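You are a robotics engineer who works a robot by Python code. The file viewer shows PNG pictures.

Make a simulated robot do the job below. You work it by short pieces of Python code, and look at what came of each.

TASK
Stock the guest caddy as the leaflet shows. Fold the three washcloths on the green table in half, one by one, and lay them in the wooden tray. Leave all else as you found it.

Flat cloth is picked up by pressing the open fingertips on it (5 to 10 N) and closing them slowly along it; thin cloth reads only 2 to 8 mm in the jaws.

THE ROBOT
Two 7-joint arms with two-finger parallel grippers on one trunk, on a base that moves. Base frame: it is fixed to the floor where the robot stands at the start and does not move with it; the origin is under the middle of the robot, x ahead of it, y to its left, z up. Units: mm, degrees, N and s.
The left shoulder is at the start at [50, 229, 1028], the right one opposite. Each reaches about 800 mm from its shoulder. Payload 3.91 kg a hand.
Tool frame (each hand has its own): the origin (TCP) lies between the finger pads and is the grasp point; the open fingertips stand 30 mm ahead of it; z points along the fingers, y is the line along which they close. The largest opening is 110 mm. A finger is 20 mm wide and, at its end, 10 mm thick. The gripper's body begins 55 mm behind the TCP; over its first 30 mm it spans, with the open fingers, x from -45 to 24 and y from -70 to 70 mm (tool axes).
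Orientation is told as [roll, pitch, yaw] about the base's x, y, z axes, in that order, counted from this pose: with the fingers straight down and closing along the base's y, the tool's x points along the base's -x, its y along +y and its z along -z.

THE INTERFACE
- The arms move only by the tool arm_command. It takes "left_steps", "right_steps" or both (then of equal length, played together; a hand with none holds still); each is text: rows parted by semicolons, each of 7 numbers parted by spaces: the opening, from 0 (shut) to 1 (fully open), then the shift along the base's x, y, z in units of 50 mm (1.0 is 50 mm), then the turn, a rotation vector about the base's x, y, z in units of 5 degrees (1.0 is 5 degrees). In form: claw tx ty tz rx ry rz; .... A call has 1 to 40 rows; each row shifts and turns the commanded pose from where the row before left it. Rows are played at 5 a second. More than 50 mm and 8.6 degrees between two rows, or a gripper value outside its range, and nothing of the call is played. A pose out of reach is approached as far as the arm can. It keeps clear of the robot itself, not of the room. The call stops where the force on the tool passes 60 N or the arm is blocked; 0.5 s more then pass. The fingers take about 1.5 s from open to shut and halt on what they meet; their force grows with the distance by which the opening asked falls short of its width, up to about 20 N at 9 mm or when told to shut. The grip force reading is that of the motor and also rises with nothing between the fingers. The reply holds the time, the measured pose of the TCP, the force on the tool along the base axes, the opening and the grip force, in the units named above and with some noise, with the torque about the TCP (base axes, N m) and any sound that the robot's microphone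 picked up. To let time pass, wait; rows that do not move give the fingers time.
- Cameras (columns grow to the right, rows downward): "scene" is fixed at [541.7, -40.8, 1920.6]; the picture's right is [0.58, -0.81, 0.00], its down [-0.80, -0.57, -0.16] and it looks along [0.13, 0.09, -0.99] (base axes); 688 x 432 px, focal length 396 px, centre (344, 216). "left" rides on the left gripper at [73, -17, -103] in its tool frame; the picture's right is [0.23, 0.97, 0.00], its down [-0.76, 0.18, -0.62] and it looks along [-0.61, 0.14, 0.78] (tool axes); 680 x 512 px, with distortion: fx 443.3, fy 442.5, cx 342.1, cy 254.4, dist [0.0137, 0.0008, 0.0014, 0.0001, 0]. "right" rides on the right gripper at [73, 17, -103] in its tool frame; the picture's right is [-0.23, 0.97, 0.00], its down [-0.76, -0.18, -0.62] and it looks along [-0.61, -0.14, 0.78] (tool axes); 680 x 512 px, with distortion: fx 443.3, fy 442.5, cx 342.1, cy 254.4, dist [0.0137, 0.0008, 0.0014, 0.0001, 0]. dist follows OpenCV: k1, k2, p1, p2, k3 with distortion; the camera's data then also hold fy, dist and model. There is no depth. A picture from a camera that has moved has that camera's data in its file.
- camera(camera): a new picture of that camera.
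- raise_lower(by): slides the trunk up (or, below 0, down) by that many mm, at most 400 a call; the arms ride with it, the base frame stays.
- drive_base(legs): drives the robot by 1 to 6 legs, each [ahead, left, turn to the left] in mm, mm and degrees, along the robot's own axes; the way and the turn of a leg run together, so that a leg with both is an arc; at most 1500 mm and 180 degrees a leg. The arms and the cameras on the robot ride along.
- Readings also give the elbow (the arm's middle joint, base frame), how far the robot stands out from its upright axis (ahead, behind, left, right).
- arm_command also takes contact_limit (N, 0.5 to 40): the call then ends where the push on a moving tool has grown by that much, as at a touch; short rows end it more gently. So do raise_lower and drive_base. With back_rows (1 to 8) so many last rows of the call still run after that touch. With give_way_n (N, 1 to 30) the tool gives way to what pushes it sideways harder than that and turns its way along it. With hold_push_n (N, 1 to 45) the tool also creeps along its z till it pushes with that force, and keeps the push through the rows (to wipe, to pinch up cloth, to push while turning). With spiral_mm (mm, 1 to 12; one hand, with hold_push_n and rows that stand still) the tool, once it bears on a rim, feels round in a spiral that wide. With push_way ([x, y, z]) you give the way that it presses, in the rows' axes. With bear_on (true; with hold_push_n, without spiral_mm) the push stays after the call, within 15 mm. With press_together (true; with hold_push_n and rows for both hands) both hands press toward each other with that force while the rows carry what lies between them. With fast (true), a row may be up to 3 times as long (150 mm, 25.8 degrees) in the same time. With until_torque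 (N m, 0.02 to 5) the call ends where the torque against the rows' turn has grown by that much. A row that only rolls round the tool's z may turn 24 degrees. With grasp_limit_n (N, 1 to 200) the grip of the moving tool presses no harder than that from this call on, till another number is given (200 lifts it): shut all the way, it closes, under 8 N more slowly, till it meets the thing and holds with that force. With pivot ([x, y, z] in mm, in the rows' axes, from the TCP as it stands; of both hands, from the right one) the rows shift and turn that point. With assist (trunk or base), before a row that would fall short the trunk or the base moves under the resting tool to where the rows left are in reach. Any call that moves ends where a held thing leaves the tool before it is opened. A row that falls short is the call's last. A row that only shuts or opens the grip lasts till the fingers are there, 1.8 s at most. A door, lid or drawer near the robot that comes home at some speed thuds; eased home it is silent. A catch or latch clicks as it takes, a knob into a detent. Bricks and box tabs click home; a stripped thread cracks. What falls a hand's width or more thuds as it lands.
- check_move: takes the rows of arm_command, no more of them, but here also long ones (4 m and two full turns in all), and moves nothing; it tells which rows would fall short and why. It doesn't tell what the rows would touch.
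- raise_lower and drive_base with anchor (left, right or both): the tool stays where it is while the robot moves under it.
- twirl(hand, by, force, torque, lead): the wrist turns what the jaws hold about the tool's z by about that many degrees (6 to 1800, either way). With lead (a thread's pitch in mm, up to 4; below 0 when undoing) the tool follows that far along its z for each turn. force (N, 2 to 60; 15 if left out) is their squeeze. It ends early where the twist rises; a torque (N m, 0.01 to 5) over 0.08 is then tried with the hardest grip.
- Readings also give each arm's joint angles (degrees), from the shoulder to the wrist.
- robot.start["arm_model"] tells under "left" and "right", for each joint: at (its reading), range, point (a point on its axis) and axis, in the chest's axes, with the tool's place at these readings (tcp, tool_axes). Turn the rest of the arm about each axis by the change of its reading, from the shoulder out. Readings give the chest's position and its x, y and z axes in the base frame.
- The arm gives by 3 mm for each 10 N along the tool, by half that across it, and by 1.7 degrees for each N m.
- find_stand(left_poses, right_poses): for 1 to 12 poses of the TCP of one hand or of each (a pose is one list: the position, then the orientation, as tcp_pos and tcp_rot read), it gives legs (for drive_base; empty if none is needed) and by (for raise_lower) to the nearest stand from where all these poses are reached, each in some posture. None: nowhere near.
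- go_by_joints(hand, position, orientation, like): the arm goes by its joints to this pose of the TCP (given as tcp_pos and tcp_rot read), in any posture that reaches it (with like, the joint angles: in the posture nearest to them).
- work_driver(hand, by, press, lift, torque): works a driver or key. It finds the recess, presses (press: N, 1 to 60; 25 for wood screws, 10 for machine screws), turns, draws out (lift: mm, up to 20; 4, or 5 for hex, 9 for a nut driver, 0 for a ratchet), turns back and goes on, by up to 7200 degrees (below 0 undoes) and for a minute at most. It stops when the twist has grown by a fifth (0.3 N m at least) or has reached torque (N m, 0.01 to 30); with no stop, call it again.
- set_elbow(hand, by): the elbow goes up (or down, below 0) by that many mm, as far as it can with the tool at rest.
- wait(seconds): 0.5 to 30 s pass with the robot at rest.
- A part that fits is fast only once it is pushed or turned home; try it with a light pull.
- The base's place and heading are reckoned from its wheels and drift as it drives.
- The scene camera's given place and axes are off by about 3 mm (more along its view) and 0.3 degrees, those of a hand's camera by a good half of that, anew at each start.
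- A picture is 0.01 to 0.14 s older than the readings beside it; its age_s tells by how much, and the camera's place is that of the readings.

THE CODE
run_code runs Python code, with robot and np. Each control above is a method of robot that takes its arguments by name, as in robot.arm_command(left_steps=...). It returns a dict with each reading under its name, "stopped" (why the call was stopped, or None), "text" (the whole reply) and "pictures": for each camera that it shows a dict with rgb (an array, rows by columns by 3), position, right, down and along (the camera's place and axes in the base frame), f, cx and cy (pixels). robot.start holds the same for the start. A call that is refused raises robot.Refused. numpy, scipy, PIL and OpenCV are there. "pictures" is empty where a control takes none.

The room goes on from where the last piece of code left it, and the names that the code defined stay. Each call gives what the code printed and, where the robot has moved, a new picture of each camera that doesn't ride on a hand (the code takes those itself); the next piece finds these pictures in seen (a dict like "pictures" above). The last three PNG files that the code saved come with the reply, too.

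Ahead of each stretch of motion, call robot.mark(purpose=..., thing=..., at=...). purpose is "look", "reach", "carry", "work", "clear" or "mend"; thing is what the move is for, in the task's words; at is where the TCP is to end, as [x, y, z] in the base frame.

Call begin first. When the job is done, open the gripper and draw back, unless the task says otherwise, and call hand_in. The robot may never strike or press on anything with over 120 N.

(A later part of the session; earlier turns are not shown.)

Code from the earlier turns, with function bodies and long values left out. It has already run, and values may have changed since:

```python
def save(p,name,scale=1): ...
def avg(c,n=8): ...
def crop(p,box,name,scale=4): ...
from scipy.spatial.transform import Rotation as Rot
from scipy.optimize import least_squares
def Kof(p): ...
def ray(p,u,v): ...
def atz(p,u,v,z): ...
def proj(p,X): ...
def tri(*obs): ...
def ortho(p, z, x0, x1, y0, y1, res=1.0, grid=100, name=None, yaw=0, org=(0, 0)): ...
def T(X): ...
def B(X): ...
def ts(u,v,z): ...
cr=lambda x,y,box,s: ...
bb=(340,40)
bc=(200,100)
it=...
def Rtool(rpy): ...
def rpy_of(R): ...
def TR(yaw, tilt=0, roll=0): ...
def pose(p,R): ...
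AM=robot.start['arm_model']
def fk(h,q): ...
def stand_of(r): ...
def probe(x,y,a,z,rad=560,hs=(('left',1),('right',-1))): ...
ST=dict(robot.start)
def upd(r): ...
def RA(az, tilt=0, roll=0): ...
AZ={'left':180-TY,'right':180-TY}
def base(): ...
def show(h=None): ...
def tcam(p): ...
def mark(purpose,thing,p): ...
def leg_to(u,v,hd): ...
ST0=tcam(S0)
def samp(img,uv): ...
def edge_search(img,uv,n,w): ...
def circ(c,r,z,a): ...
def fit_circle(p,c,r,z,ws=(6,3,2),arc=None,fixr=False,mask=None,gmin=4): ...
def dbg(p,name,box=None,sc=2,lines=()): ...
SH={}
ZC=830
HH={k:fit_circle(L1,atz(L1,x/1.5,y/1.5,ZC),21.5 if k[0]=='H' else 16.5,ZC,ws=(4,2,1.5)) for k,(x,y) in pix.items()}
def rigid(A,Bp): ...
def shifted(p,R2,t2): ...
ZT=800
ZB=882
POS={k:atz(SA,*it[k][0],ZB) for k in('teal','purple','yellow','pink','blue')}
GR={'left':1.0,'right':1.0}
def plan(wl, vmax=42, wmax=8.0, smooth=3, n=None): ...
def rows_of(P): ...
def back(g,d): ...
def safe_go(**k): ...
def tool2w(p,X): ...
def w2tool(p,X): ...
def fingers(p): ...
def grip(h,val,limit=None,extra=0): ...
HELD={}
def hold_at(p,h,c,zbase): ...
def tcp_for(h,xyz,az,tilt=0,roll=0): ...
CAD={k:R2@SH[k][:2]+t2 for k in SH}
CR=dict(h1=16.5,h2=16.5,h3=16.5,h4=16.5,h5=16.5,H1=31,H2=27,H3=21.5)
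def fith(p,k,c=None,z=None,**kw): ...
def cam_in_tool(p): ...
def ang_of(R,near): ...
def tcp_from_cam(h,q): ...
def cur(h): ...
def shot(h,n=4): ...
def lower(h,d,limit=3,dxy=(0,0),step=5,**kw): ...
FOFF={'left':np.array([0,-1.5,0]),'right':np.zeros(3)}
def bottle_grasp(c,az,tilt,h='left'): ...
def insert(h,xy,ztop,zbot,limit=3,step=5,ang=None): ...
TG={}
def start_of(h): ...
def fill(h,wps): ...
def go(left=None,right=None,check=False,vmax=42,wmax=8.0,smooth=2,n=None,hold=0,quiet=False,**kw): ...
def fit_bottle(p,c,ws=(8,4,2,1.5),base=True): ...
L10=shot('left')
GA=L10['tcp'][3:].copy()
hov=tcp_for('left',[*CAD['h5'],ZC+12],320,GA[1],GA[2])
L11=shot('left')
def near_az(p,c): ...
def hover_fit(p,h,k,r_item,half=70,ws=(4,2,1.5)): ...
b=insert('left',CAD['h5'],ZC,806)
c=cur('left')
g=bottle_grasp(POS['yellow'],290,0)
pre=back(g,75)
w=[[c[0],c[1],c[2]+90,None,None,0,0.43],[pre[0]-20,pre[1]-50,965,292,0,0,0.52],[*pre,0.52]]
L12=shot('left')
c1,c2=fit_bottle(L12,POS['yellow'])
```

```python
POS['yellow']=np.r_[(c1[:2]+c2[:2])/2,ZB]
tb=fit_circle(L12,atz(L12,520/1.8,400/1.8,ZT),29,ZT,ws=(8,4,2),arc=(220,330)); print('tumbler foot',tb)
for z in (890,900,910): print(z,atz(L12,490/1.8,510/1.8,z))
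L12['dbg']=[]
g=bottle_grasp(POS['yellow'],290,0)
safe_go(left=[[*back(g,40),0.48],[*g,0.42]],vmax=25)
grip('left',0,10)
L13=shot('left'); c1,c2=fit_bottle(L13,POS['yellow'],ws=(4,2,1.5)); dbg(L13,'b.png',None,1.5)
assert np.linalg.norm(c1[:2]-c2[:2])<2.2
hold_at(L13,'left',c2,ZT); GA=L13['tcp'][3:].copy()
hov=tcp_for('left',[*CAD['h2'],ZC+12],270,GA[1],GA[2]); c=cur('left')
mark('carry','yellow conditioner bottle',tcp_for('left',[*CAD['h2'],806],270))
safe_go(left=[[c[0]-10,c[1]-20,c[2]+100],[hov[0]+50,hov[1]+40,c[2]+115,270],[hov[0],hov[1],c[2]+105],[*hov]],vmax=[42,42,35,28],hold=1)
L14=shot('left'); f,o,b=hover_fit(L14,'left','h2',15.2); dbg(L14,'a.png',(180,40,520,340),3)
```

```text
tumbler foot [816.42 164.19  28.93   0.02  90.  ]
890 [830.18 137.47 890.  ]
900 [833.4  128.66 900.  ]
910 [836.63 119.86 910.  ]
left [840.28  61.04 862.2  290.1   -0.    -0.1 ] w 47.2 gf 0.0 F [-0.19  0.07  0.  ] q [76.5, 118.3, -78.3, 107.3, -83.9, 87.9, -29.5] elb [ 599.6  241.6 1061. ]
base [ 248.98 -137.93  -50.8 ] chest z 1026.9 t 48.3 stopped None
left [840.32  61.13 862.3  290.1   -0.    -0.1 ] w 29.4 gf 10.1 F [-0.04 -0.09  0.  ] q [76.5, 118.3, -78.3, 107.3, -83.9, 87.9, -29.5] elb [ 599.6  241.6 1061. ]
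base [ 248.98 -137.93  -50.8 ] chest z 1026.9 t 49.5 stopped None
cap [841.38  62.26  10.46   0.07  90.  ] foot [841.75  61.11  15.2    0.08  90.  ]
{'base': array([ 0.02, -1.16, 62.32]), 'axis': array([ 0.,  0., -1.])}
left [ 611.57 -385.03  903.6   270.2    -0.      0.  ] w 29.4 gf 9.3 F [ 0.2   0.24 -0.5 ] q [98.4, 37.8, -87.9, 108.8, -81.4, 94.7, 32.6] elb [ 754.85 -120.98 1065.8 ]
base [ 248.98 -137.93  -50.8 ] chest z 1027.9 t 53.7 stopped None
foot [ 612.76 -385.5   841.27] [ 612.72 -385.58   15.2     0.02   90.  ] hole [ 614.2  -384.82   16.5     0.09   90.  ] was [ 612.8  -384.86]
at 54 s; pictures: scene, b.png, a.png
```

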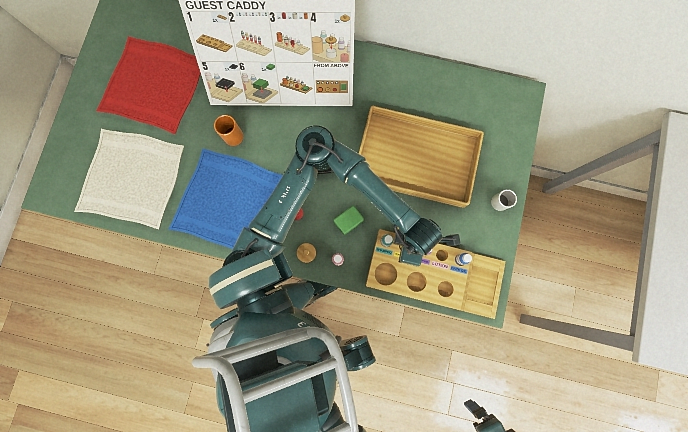

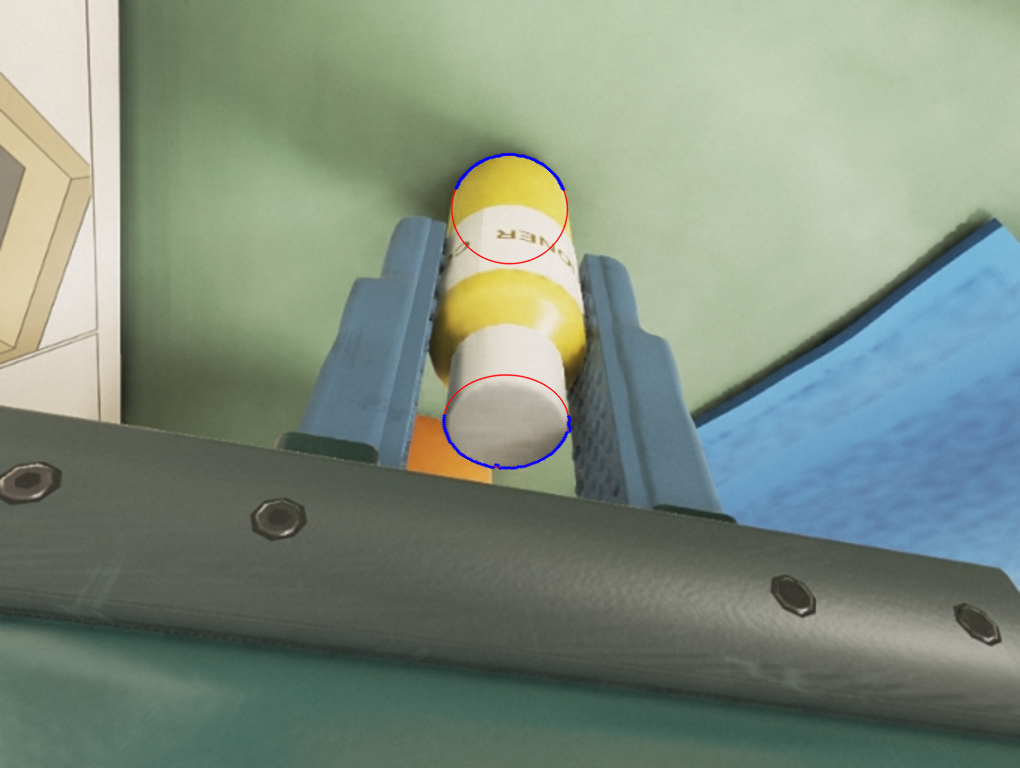

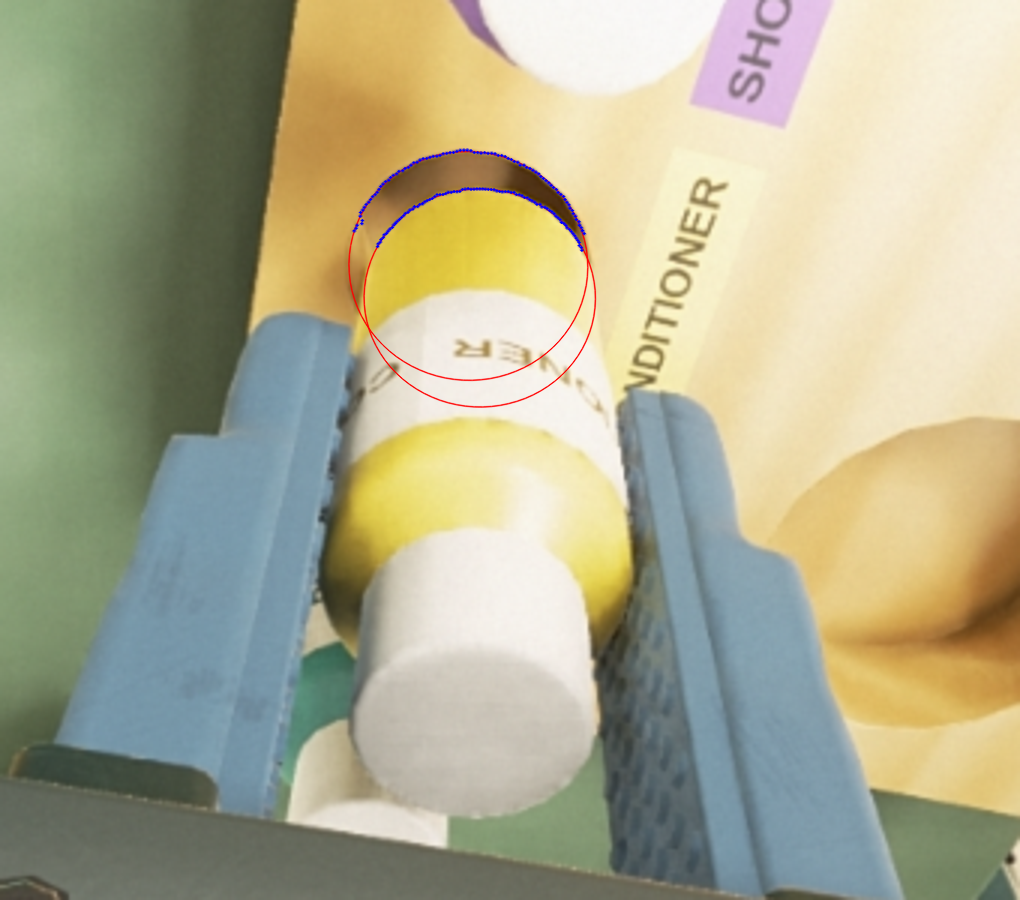

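```python
CAD['h2']=np.array([614.1,-384.9])
b=insert('left',CAD['h2'],ZC,806)
assert b[2]<808.5
c=cur('left')
mark('clear','yellow conditioner bottle',[c[0],c[1],c[2]+80])
grip('left',0.43); HELD.pop('left')
POS['pink']=np.array([533.7,-216,ZB])
g=bottle_grasp(POS['pink'],270,-20); pre=back(g,72); print(g,pre)
w=[[c[0],c[1],c[2]+80,None,None,0,0.43],[pre[0]+15,pre[1]-25,950,270,-20,0,0.52],[*pre,0.52]]
go(left=w+[g],check=True,wmax=5)
def ik(h,pose6,q0,b=None,zc=None):
    b=base() if b is None else b; zc=zc or ST['chest position'][2]
    Rb=Rot.from_euler('z',b[2],degrees=True).as_matrix()
    p=Rb.T@(np.array(pose6[:3])-[b[0],b[1],zc]); R=Rb.T@RA(*pose6[3:6])
    lo,hi=np.array(AM[h]['range']).T; q0=np.clip(q0,lo+.1,hi-.1)
    def f(q):
        P,Q,_=fk(h,q); return np.r_[P-p,Rot.from_matrix(Q@R.T).as_rotvec(degrees=True)*3,(q-q0)*0.02]
    s=least_squares(f,q0,bounds=(lo,hi)); pts=fk(h,s.x)[2]
    return s.x,np.linalg.norm(s.fun[:6]),Rb@pts[3]+[b[0],b[1],zc]
print(ik('left',g,ST['left_joint angles']))
```

```text
> stopped in row 8 (left hand): the force on the tool changed by as much as was asked; the commanded pose now lies on the row's line, as far along as the tool got
held base [ 614.22 -385.21  808.78] F [0.17 0.15 0.5 ] w 29.4
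Traceback (most recent call last):
  File "code30", line 4, in <module>
    assert b[2]<808.5
           ^^^^^^^^^^
AssertionError
at 56 s; pictures: scene
```

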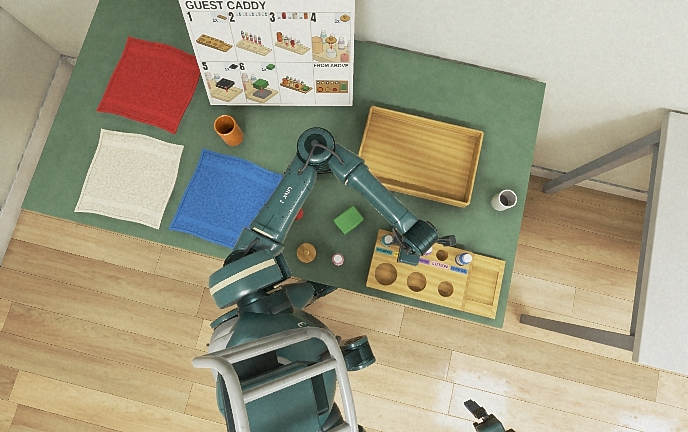

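```python
c=cur('left')
mark('clear','yellow conditioner bottle',[c[0],c[1],c[2]+80])
grip('left',0.43); HELD.pop('left')
POS['pink']=np.array([533.7,-216,ZB])
g=bottle_grasp(POS['pink'],270,-20); pre=back(g,72); print(g,pre)
w=[[c[0],c[1],c[2]+80,None,None,0,0.43],[pre[0]+15,pre[1]-25,950,270,-20,0,0.52],[*pre,0.52]]
go(left=w+[g],check=True,wmax=5)
def ik(h,pose6,q0,b=None,zc=None):
    b=base() if b is None else b; zc=zc or ST['chest position'][2]
    Rb=Rot.from_euler('z',b[2],degrees=True).as_matrix()
    p=Rb.T@(np.array(pose6[:3])-[b[0],b[1],zc]); R=Rb.T@RA(*pose6[3:6])
    lo,hi=np.array(AM[h]['range']).T; q0=np.clip(q0,lo+.1,hi-.1)
    def f(q):
        P,Q,_=fk(h,q); return np.r_[P-p,Rot.from_matrix(Q@R.T).as_rotvec(degrees=True)*3,(q-q0)*0.02]
    s=least_squares(f,q0,bounds=(lo,hi)); pts=fk(h,s.x)[2]
    return s.x,np.linalg.norm(s.fun[:6]),Rb@pts[3]+[b[0],b[1],zc]
print(ik('left',g,ST['left_joint angles']),ik('left',pre,ST['left_joint angles']))
```

```text
left [ 612.93 -385.14  871.1   270.2     0.1    -0.  ] w 47.2 gf 0.0 F [0.15 0.37 0.1 ] q [95.0, 38.3, -89.8, 109.7, -85.2, 91.7, 32.6] elb [ 756.43 -120.53 1050.  ]
base [ 248.98 -137.93  -50.8 ] chest z 1027.9 t 56.5 stopped None
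[ 532.2  -221.46  863.    270.    -20.      0.  ] [ 532.2  -246.09  930.66  270.    -20.      0.  ]
11 rows every row is in reach
(array([ 97.53,  42.98, -94.36, 136.07, -69.46,  98.44,  54.27]), np.float64(0.005259102324673873), array([ 761.23,  -92.43, 1057.93])) (array([105.96,  39.28, -88.75, 128.75, -57.48, 103.59,  52.61]), np.float64(0.0051895503867253135), array([ 751.53, -105.82, 1097.81]))
at 57 s; pictures: scene
```

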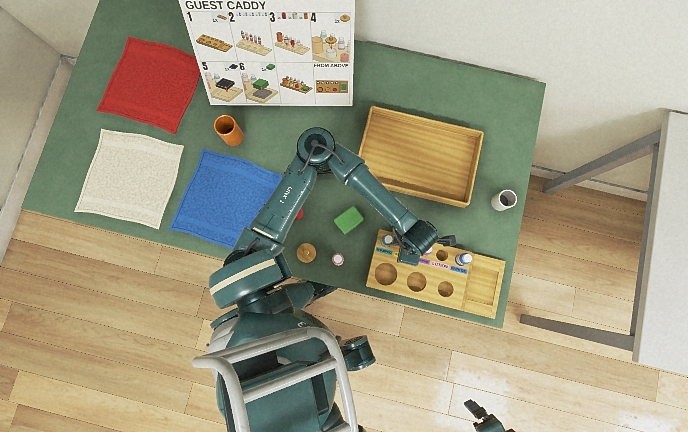

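```python
mark('reach','pink lotion bottle',g)
safe_go(left=w,wmax=5,hold=1)
L15=shot('left'); c1,c2=fit_bottle(L15,POS['pink'])
dbg(L15,'a.png',None,1.8)
```

```text
left [ 532.05 -244.55  930.5   270.    -19.9    -0.  ] w 57.3 gf 0.1 F [-0.07 -0.19 -0.1 ] q [110.8, 39.7, -93.4, 129.6, -55.9, 100.3, 51.0] elb [ 748.91 -101.37 1115.  ]
base [ 248.98 -137.93  -50.8 ] chest z 1027.2 t 58.7 stopped None
cap [ 536.2  -212.51   10.32    0.04   90.  ] foot [ 536.24 -213.9    15.2     0.1    90.  ]
at 59 s; pictures: scene, a.png
```

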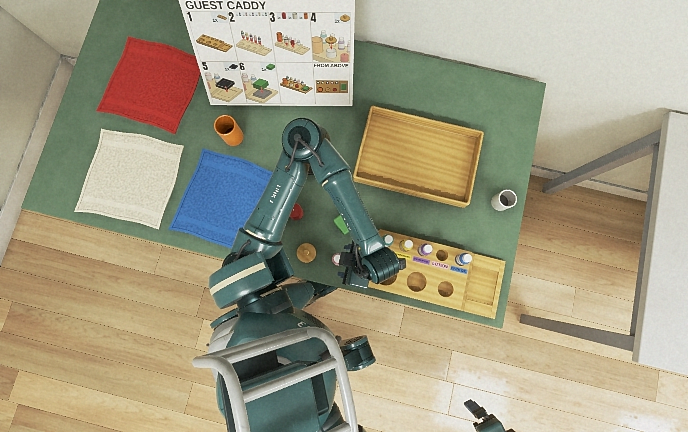

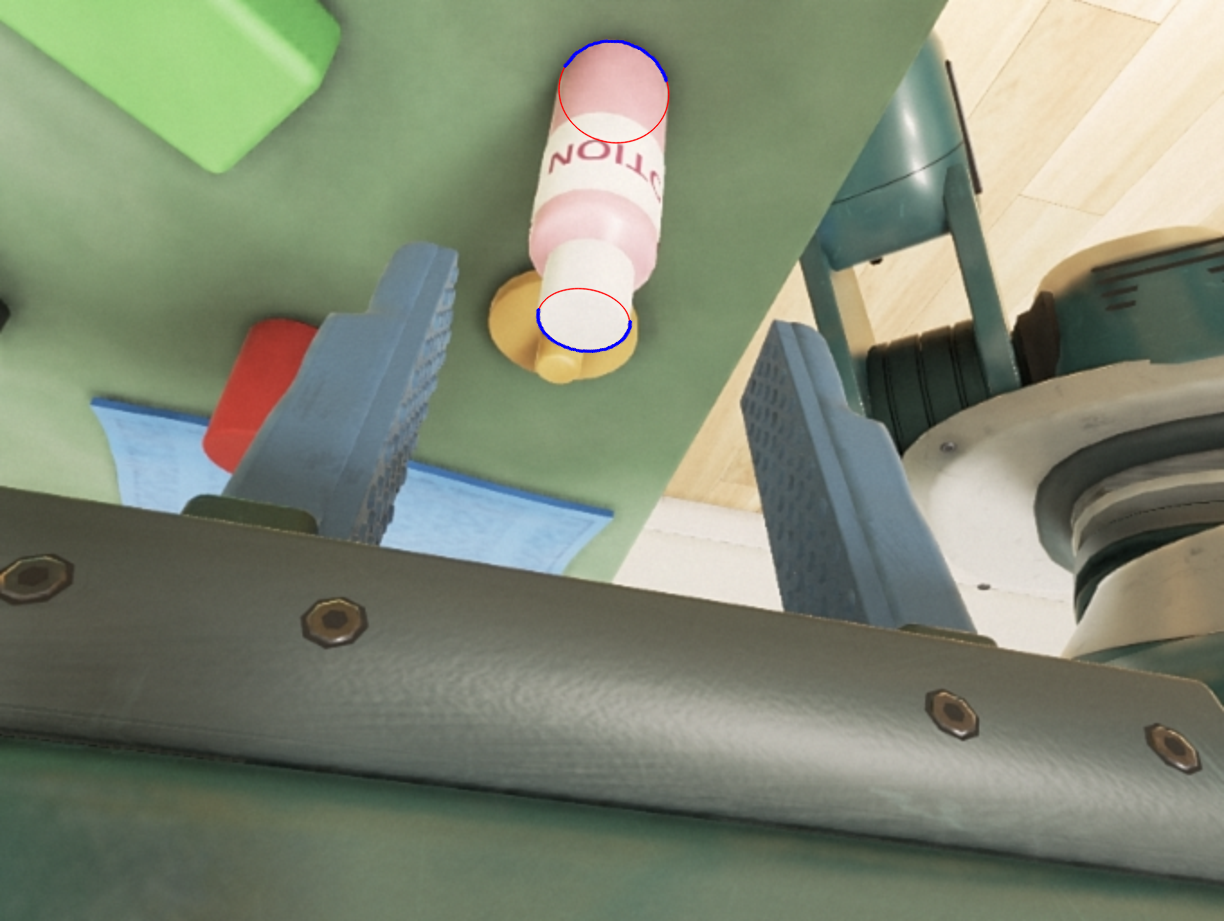

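```python
POS['pink']=np.r_[(c1[:2]+c2[:2])/2,ZB]
g=bottle_grasp(POS['pink'],270,-20)
safe_go(left=[[*back(g,38),0.48],[*g,0.42]],vmax=25)
grip('left',0,10)
L16=shot('left'); c1,c2=fit_bottle(L16,POS['pink'],ws=(4,2,1.5)); dbg(L16,'b.png',None,1.2)
assert np.linalg.norm(c1[:2]-c2[:2])<3
hold_at(L16,'left',c2,ZT); GA=L16['tcp'][3:].copy()
CAD['h4']=np.array([611.8,-489.2])
hov=tcp_for('left',[*CAD['h4'],ZC+12],270,GA[1],GA[2]); c=cur('left')
mark('carry','pink lotion bottle',tcp_for('left',[*CAD['h4'],806],270,-20))
safe_go(left=[[c[0],c[1]-5,c[2]+100],[hov[0]-50,hov[1]+15,c[2]+110,270],[hov[0],hov[1],c[2]+100],[*hov]],vmax=[42,42,30,28],hold=1)
L17=shot('left'); f,o,b=hover_fit(L17,'left','h4',15.2); dbg(L17,'a.png',(140,0,560,340),3)
```

```text
left [ 535.04 -218.5   863.2   269.9   -20.     -0.2 ] w 47.2 gf 0.1 F [0.3 0.2 0.2] q [103.9, 43.7, -100.8, 137.0, -68.0, 94.0, 52.3] elb [ 760.    -87.39 1081.9 ]
base [ 248.98 -137.93  -50.8 ] chest z 1028.0 t 60.1 stopped None
left [ 535.04 -218.5   863.1   269.9   -19.9    -0.1 ] w 29.4 gf 9.4 F [0.17 0.15 0.3 ] q [103.9, 43.7, -100.8, 137.1, -68.0, 94.0, 52.3] elb [ 760.    -87.39 1081.9 ]
base [ 248.98 -137.93  -50.8 ] chest z 1028.0 t 61.2 stopped None
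cap [ 535.66 -209.74   10.83    0.13   90.  ] foot [ 535.11 -210.59   15.2     0.22   56.  ]
{'base': array([13.25, -0.09, 62.08]), 'axis': array([-0.34,  0.  , -0.94])}
left [ 611.89 -497.06  904.6   269.9   -20.     -0.3 ] w 29.4 gf 9.3 F [ 0.17  0.15 -0.6 ] q [107.7, 3.6, -112.5, 58.4, -59.8, 101.8, 10.4] elb [ 647.95 -264.66 1115.1 ]
base [ 248.98 -137.93  -50.8 ] chest z 1028.0 t 64.9 stopped None
foot [ 611.66 -489.04  841.56] [ 610.99 -490.65   15.2     0.18   11.  ] hole [ 612.61 -488.59   16.5     0.09   38.  ] was [ 611.8 -489.2]
at 65 s; pictures: scene, b.png, a.png
```

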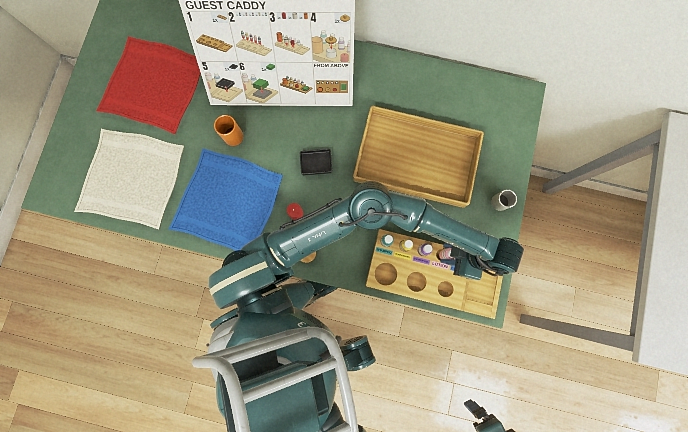

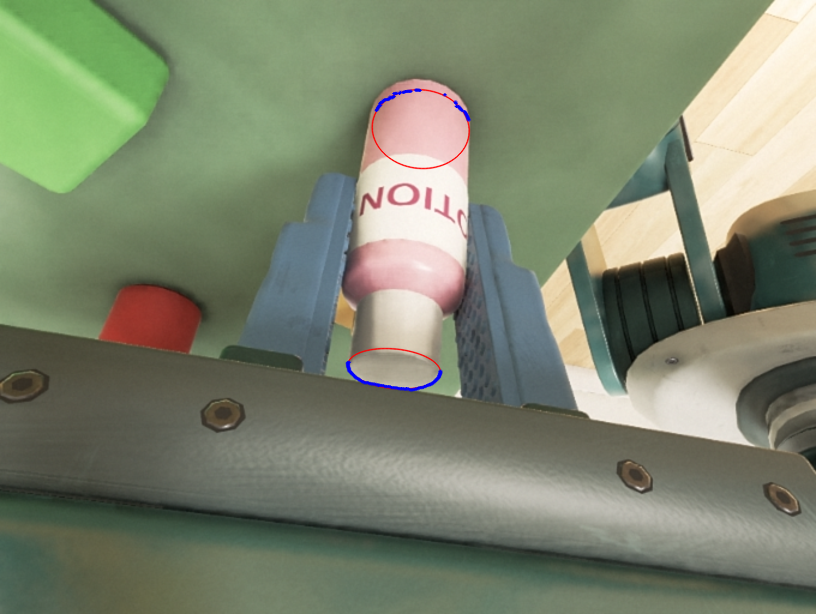

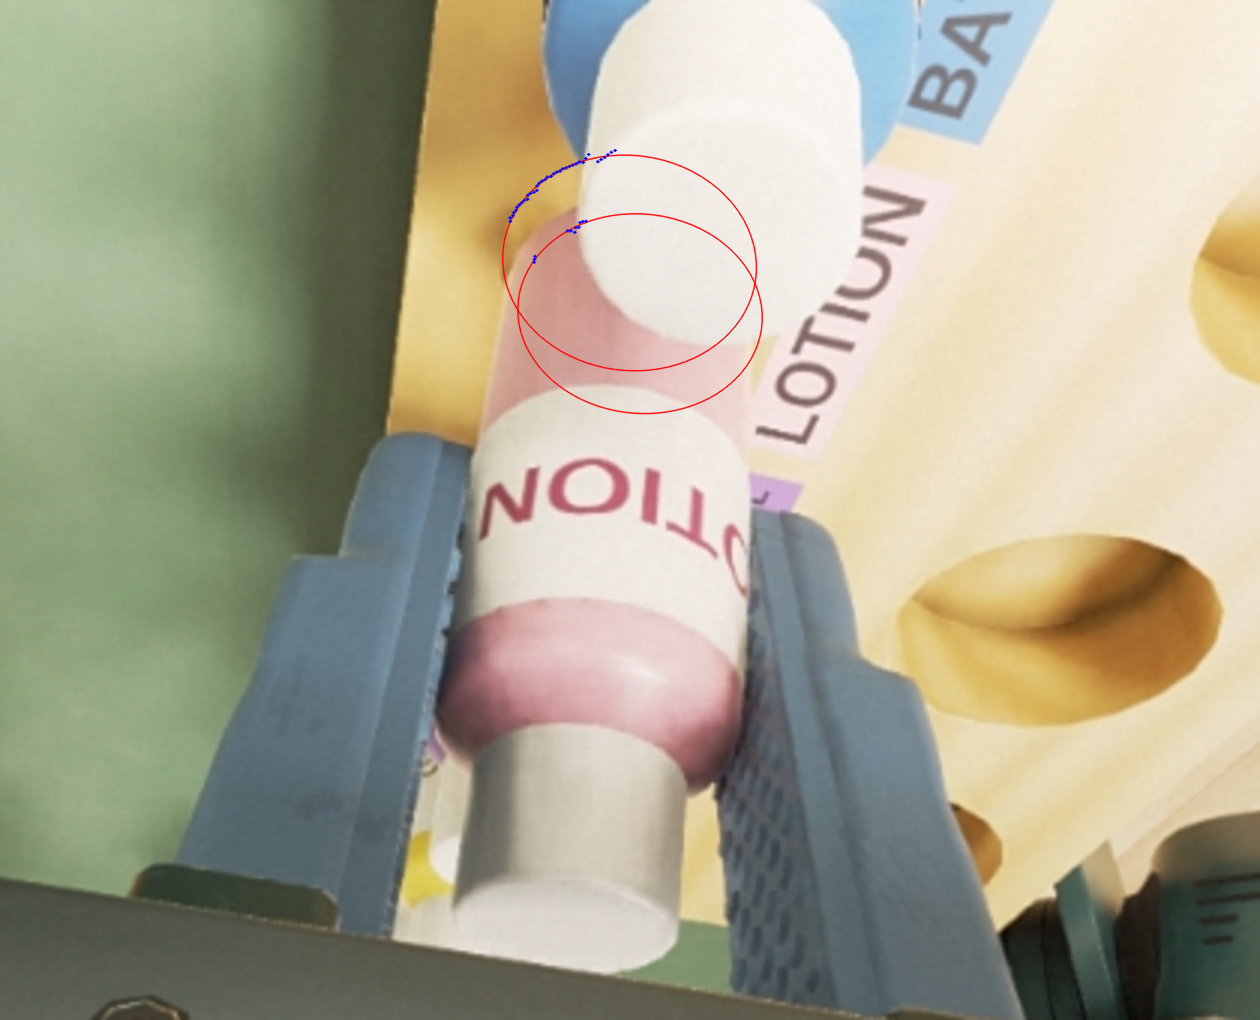

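```python
a=near_az(L16,POS['pink'])
c2=fit_circle(L16,[536.2,-214.5],15.2,ZT,ws=(4,2,1.5),arc=(a-65,a+65),fixr=True); print(c2); dbg(L16,'b.png',(270,30,430,190),4)
hold_at(L16,'left',c2,ZT)
b=tool2w(L17,HELD['left']['base'])[0]; print('foot now',b)
H2=fit_circle(L17,atz(L17,*cr(1060,630,(140,0),3),ZC),27,ZC,ws=(8,4,2,1.5)); H3=fit_circle(L17,atz(L17,*cr(1340,290,(140,0),3),ZC),21.5,ZC,ws=(8,4,2,1.5))
print(H2,H3)
# pattern from the first hand picture
rel=HH['h4'][:2]-HH['H3'][:2]; print('h4 from H3',H3[:2]+rel)
dbg(L17,'a.png',(140,0,680,340),2.4,[circ(b,15.2,b[2],np.linspace(0,6.3,60)),circ(H3[:2]+rel,16.5,ZC,np.linspace(0,6.3,60))])
```

```text
[ 536.1  -213.74   15.2     0.09   90.  ]
{'base': array([16.21, -1.08, 61.01]), 'axis': array([-0.34,  0.  , -0.94])}
foot now [ 612.64 -492.19  841.56]
[ 524.57 -434.56   27.13    0.15   90.  ] [ 523.88 -515.11   21.53    0.14   88.  ]
h4 from H3 [ 612.07 -487.81]
at 65 s; pictures: b.png, a.png
```

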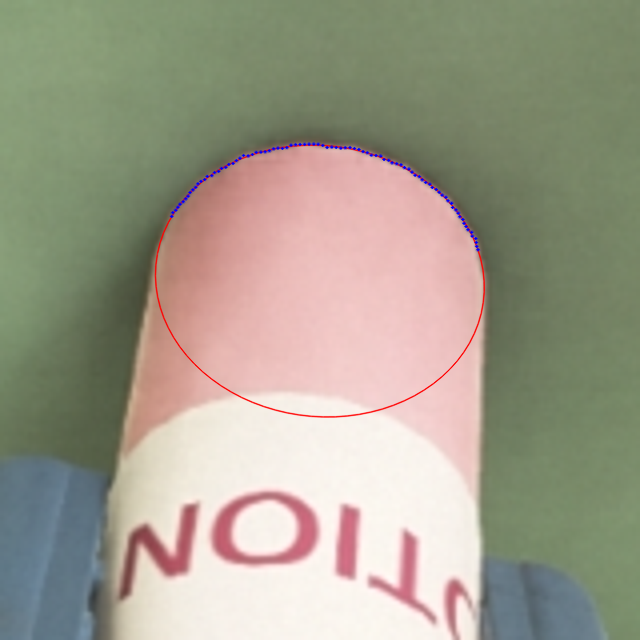

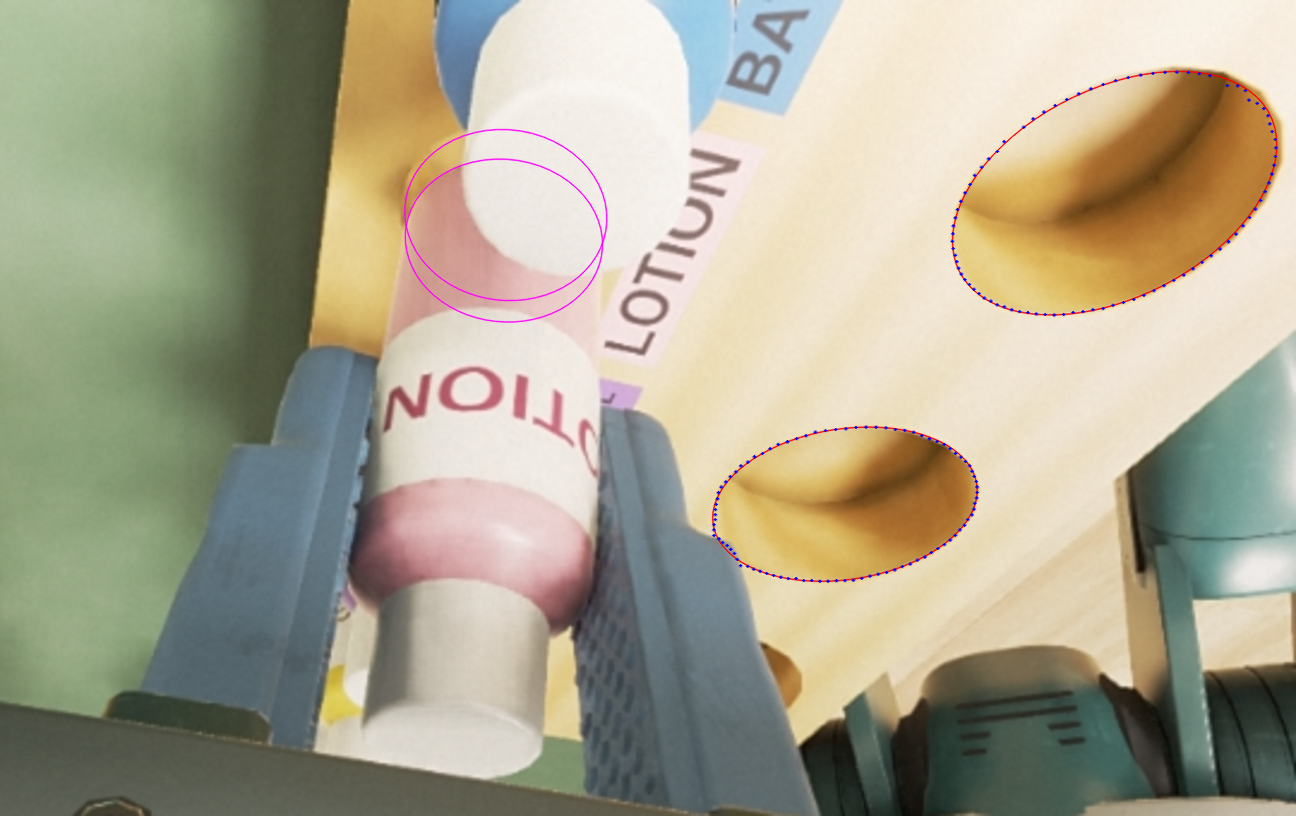

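```python
CAD['h4']=np.array([612.4,-488.3]); CAD['H2']=H2[:2]; CAD['H3']=H3[:2]
b=insert('left',CAD['h4'],ZC,806)
L18=shot('left'); save(L18,'a.png',1.2)
```

```text
> stopped in row 8 (left hand): the force on the tool changed by as much as was asked; the commanded pose now lies on the row's line, as far along as the tool got
held base [ 611.82 -487.97  808.01] F [0.  0.  0.2] w 29.4
at 67 s; pictures: scene, a.png
```

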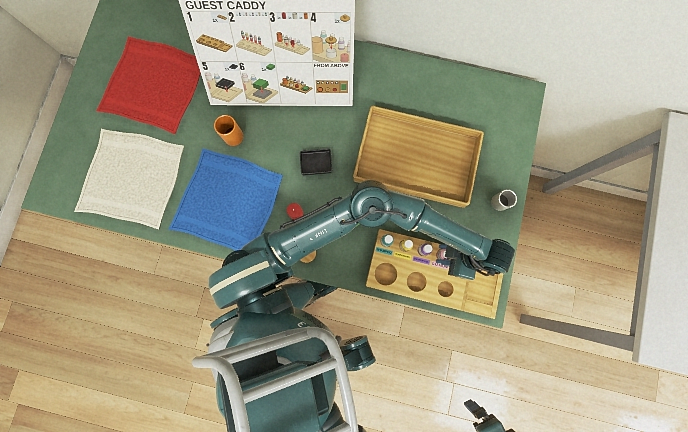

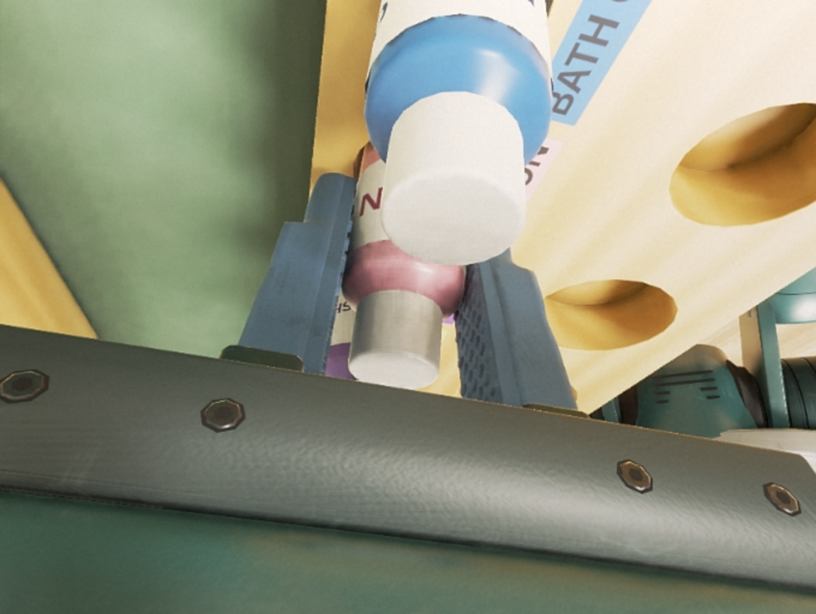

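```python
c=cur('left')
mark('clear','pink lotion bottle',[c[0],c[1],c[2]+80])
grip('left',0.43); HELD.pop('left')
def top_grasp(h,xy,z,az,tilt=0):
    g=np.array([xy[0],xy[1],z,az,tilt,0.]); g[:3]-=RA(az,tilt)@FOFF[h]; return g
POS['tumbler']=np.array([816.4,164.2])
g=top_grasp('left',POS['tumbler'],872,325); pre=back(g,75)
w=[[c[0],c[1]-10,c[2]+90,None,None,0,0.43],[pre[0]-30,pre[1]-70,975,322,0,0,0.82],[*pre,0.82]]
mark('reach','orange tumbler',g)
safe_go(left=w,hold=1)
L19=shot('left'); a=near_az(L19,POS['tumbler'])
f=fit_circle(L19,POS['tumbler'],29,ZT,ws=(6,3,2),arc=(a-65,a+65)); print(f)
for z in (886,890,894): print(z,fit_circle(L19,f,29,z,ws=(3,2),arc=(a+100,a+260)))
dbg(L19,'a.png',None,1.8)
```

```text
left [ 611.09 -493.4   870.8   269.9   -19.9    -0.3 ] w 47.5 gf 0.1 F [ 0.13  0.06 -0.1 ] q [104.9, 4.6, -113.4, 61.0, -61.5, 98.2, 11.7] elb [ 654.86 -264.08 1100.1 ]
base [ 248.98 -137.93  -50.8 ] chest z 1028.0 t 67.7 stopped None
Traceback (most recent call last):
  File "code36", line 11, in <module>
    safe_go(left=w,hold=1)
    ~~~~~~~^^^^^^^^^^^^^^^
  File "code14", line 6, in safe_go
    if 'every row is in reach' not in c['text']: raise RuntimeError(c['text'])
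                                                 ^^^^^^^^^^^^^^^^^^^^^^^^^^^^^
RuntimeError: left hand would fall short: row 13, 14, 15, 16, 17, 18, 19, 20, 21 (row 13: joint 1, 6 at its end (1 is at the shoulder); short by 9.0 mm and 1.0 degrees; another posture of the arm reaches the last pose; with assist the robot looks for a place from which the rows are in reach)
at 68 s; pictures: scene
```

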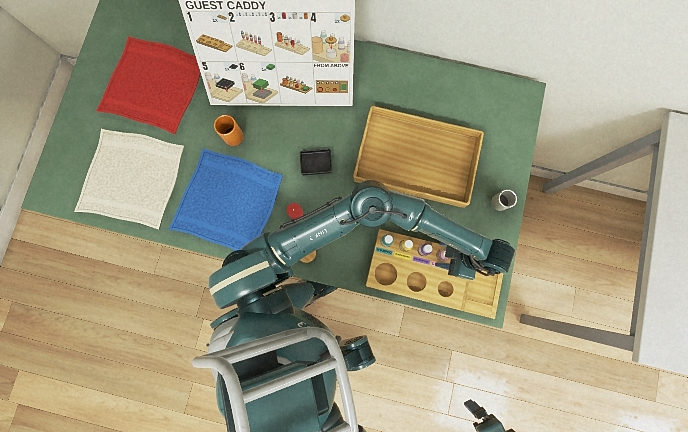

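```python
for azg in (325,300):
  g=top_grasp('left',POS['tumbler'],872,azg); pre=back(g,68)
  for mid in ([800,-200,945],[850,-150,945],[780,-200,935]):
    w=[[c[0],c[1]-10,c[2]+75,None,None,0,0.43],[*mid,290,0,0,0.7],[*pre,0.82]]
    print(azg,mid,end=' '); go(left=w+[g],check=True)
```

```text
325 [800, -200, 945] 23 rows every row is in reach
325 [850, -150, 945] 24 rows every row is in reach
325 [780, -200, 935] 23 rows every row is in reach
300 [800, -200, 945] 23 rows every row is in reach
300 [850, -150, 945] 24 rows every row is in reach
300 [780, -200, 935] 23 rows every row is in reach
at 68 s; pictures: scene
```

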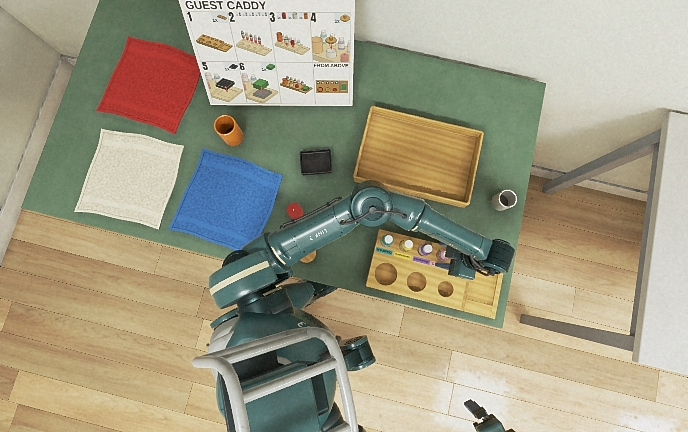

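```python
g=top_grasp('left',POS['tumbler'],872,325); pre=back(g,68)
w=[[c[0],c[1]-10,c[2]+78,None,None,0,0.43],[790,-200,945,290,0,0,0.7],[*pre,0.82]]
mark('reach','orange tumbler',g)
safe_go(left=w,hold=1,vmax=[32,42,42])
L19=shot('left'); a=near_az(L19,POS['tumbler'])
f=fit_circle(L19,POS['tumbler'],29,ZT,ws=(6,3,2),arc=(a-65,a+65)); print(f)
for z in (886,890,894): print(z,fit_circle(L19,f,29,z,ws=(3,2),arc=(a+100,a+260)))
dbg(L19,'a.png',None,1.8)
```

```text
left [815.58 163.54 940.8  325.     0.1    0.1 ] w 90.3 gf 0.1 F [-0.19  0.07 -0.1 ] q [76.4, 131.0, -68.5, 100.8, -79.1, 98.9, -11.8] elb [ 535.17  263.07 1079.  ]
base [ 248.98 -137.93  -50.8 ] chest z 1027.8 t 72.8 stopped None
[815.84 164.47  29.04   0.06  90.  ]
886 [814.87 165.37  28.82   0.07  90.  ]
890 [817.04 164.59  28.46   0.06  90.  ]
894 [813.43 164.9   27.07   0.42  54.  ]
at 73 s; pictures: scene, a.png
```

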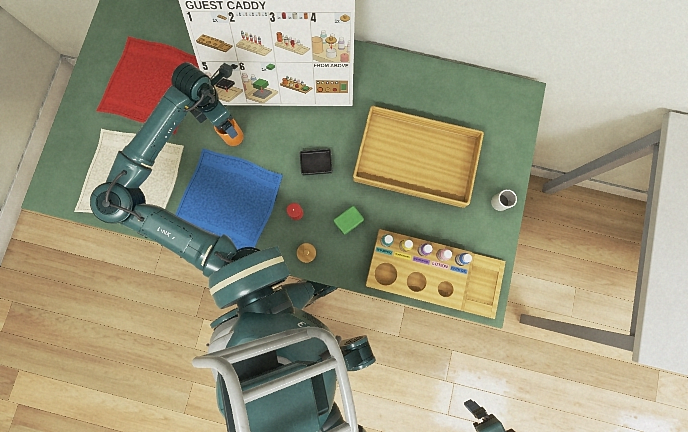

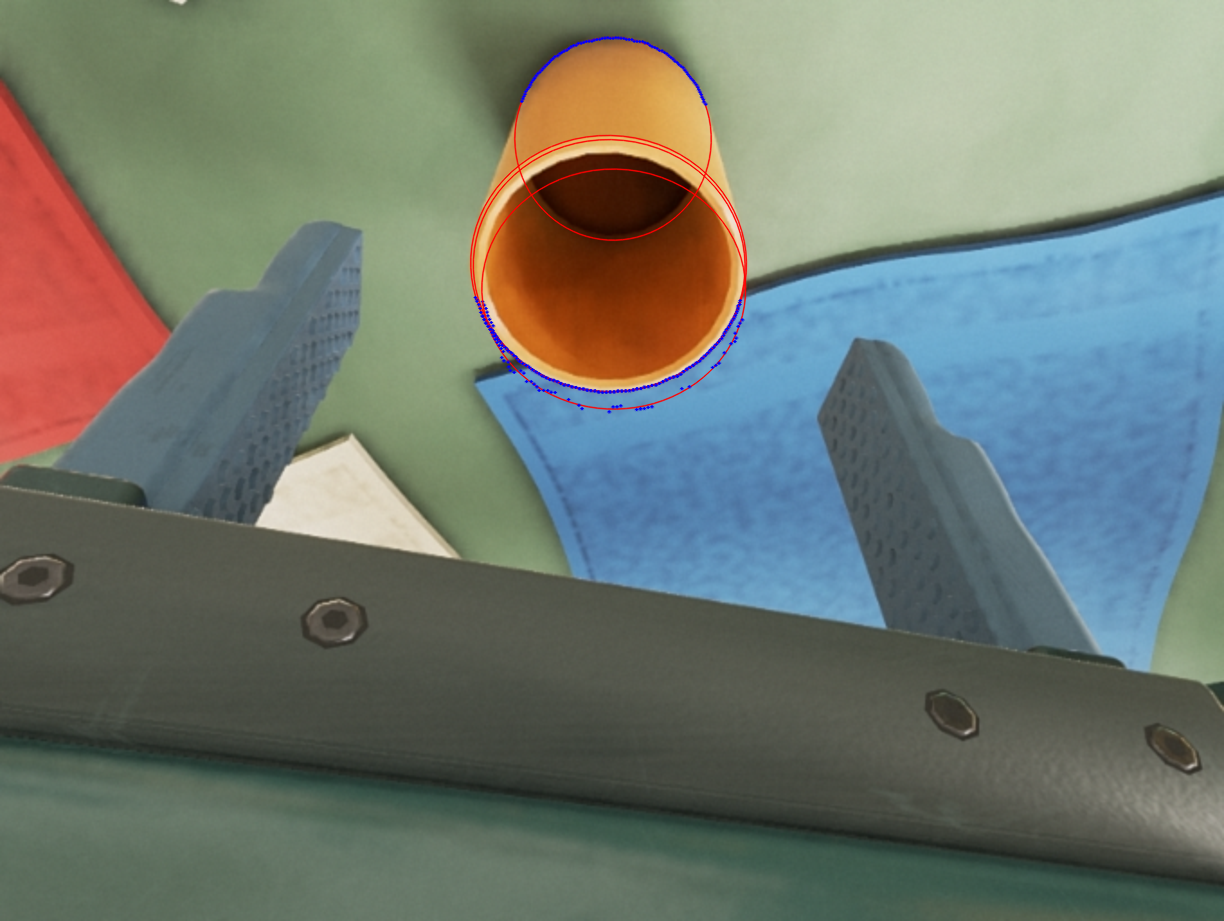

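```python
POS['tumbler']=f[:2]
g=top_grasp('left',POS['tumbler'],872,325)
safe_go(left=[[*back(g,35),0.75],[*g,0.68]],vmax=25)
grip('left',0,12)
L20=shot('left'); a=near_az(L20,POS['tumbler'])
f=fit_circle(L20,POS['tumbler'],29,ZT,ws=(4,2,1.5),arc=(a-60,a+60),fixr=True); print(f); dbg(L20,'a.png',None,1.2)
hold_at(L20,'left',f,ZT); GA=L20['tcp'][3:].copy()
CAD['H1']=np.array([527.0,-350.0])
hov=tcp_for('left',[*CAD['H1'],ZC+12],325,GA[1],GA[2]); c=cur('left')
w=[[c[0]-5,c[1]-10,c[2]+70],[770,-130,955],[590,-255,955],[hov[0]+5,hov[1]+30,945],[*hov]]
go(left=w,check=True,vmax=[42,42,42,35,28])
```

```text
left [815.34 163.21 871.8  325.     0.1    0.1 ] w 75.4 gf 0.1 F [ 0.11 -0.26 -0.4 ] q [78.2, 131.6, -81.3, 103.7, -82.5, 87.9, -11.5] elb [ 531.71  265.74 1069.9 ]
base [ 248.98 -137.93  -50.8 ] chest z 1027.8 t 74.1 stopped None
left [815.16 163.28 871.8  325.     0.1    0.1 ] w 56.9 gf 10.8 F [ 0.13  0.06 -0.3 ] q [78.2, 131.6, -81.3, 103.7, -82.5, 87.9, -11.5] elb [ 531.71  265.74 1069.9 ]
base [ 248.98 -137.93  -50.8 ] chest z 1027.8 t 75.5 stopped None
[815.84 164.54  29.     0.    90.  ]
{'base': array([-0.6 , -1.18, 71.83]), 'axis': array([ 0., -0., -1.])}
20 rows every row is in reach
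at 76 s; pictures: scene, a.png
```

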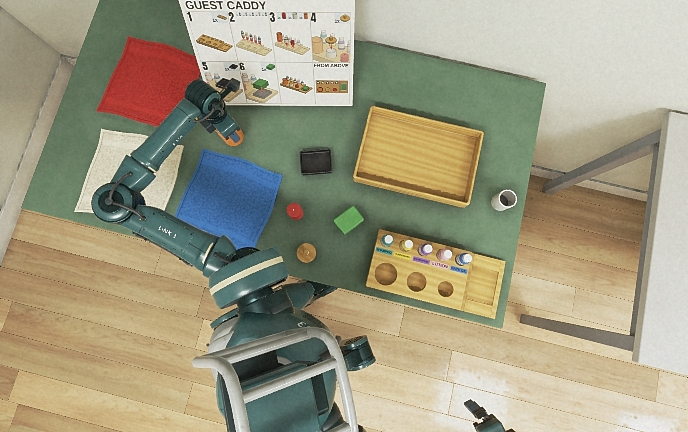

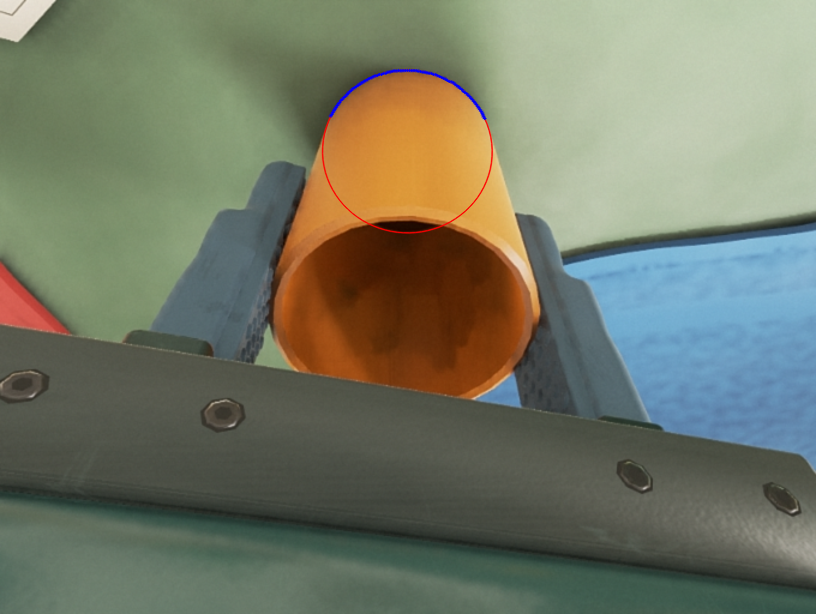

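```python
mark('carry','orange tumbler',tcp_for('left',[*CAD['H1'],808],325))
safe_go(left=w,vmax=[42,42,42,35,28],hold=1)
L21=shot('left'); f,o,b=hover_fit(L21,'left','H1',29,half=60,ws=(6,3,1.5)); dbg(L21,'a.png',None,1.8)
```

```text
left [ 526.99 -350.66  913.8   325.     -0.1    -0.  ] w 56.9 gf 11.5 F [-0.04 -0.09 -0.5 ] q [95.7, 32.5, -80.6, 121.6, -79.1, 98.1, 106.2] elb [ 746.13 -148.72 1057.8 ]
base [ 248.98 -137.93  -50.8 ] chest z 1027.7 t 80.0 stopped None
foot [ 527.53 -349.66  841.97] [ 527.63 -349.7    29.      0.04   90.  ] hole [ 526.19 -350.     31.      0.09   90.  ] was [ 527. -350.]
at 80 s; pictures: scene, a.png
```

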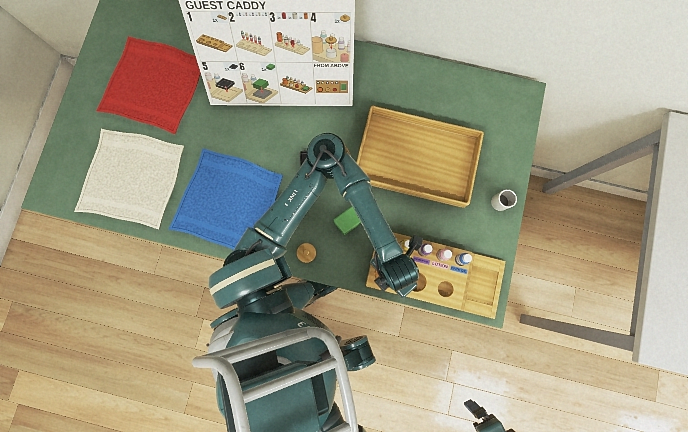

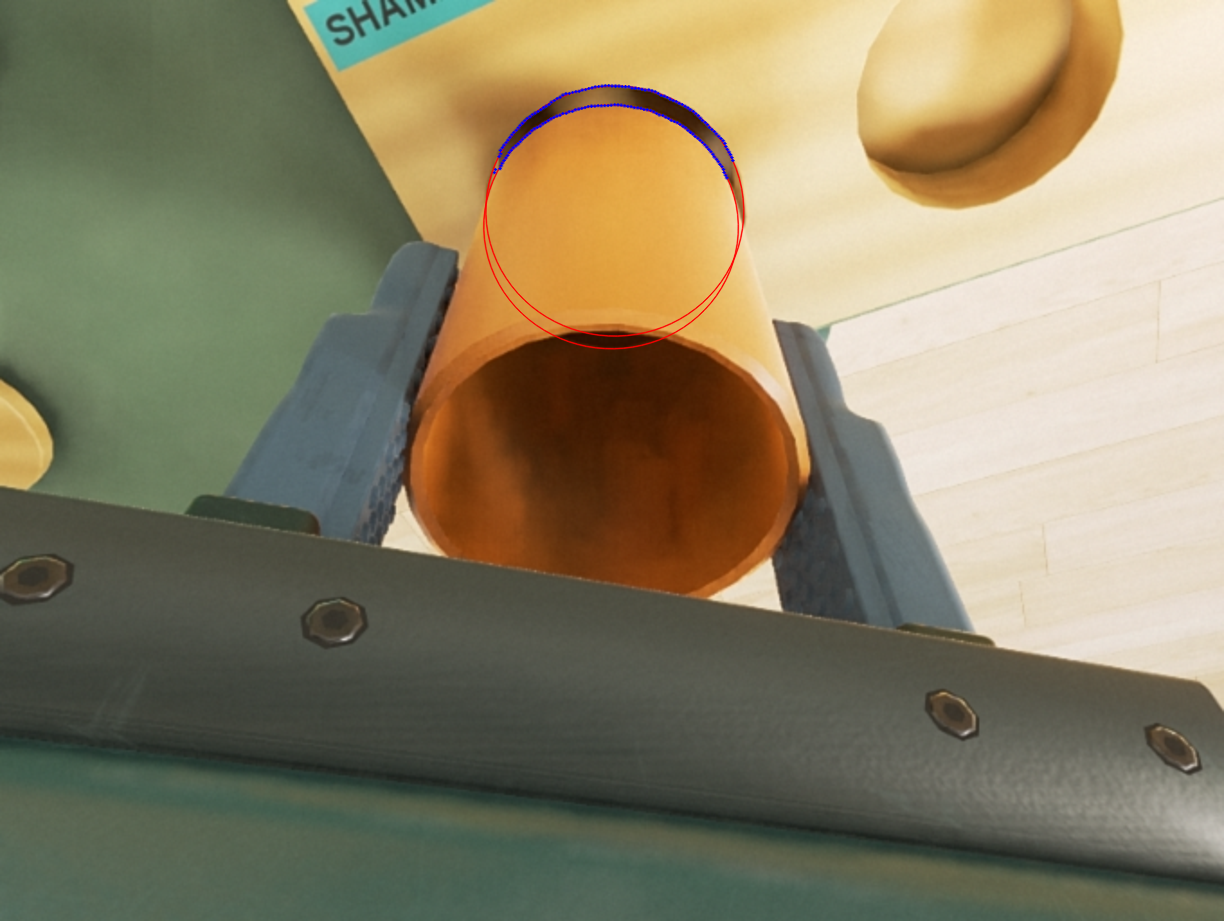

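```python
CAD['H1']=o[:2]
b=insert('left',CAD['H1'],ZC,806)
# scene camera set onto the hand camera's reckoning by the holes
ks=['h1','h2','h3','h5','H1','H2','H3']
R2,t2,th,res=rigid([SH[k][:2] for k in ks],[CAD[k] for k in ks]); print(th,res.T)
SA=shifted(ST0,R2,t2)
jr=fit_circle(SA,atz(SA,*it['jar'][0],865),25,865,ws=(1.5,1,1)); 
for z in (855,865,875): print('jar rim',z,atz(SA,*it['jar'][0],z))
print('jar foot',atz(SA,*cr(800,810,bb,5),ZT),jr)
print('candle',atz(SA,*it['candle'][0],850),atz(SA,*cr(578,676,bc,6),ZT),'lid',atz(SA,*it['lid'][0],806),'soap',atz(SA,*it['soap'][0],822),'dish',atz(SA,*it['dish'][0],808))
SA['dbg']=[]
ortho(L11,815,470,680,-700,-520,0.25,20,'a.png')
ortho(SA,812,480,900,-300,0,0.4,50,'b.png')
```

```text
> stopped in row 8 (left hand): the force on the tool changed by as much as was asked; the commanded pose now lies on the row's line, as far along as the tool got
held base [ 525.88 -350.09  808.37] F [-0.11  0.26  0.1 ] w 56.9
-0.69484317882246 [[ 0.58 -0.9   0.35  0.25  0.18  0.19 -0.65]
 [ 0.48  0.54  0.32 -0.76  0.47 -0.55 -0.5 ]]
jar rim 855 [ 801.75 -630.88  855.  ]
jar rim 865 [ 798.77 -627.24  865.  ]
jar rim 875 [ 795.78 -623.6   875.  ]
jar foot [ 803.06 -630.01  800.  ] [ 800.41 -628.53   23.46    0.49   90.  ]
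candle [638.58 -65.43 850.  ] [640.14 -64.98 800.  ] lid [ 534.62 -121.81  806.  ] soap [ 650.29 -218.16  822.  ] dish [797.7  -85.33 808.  ]
at 82 s; pictures: scene, a.png, b.png
```

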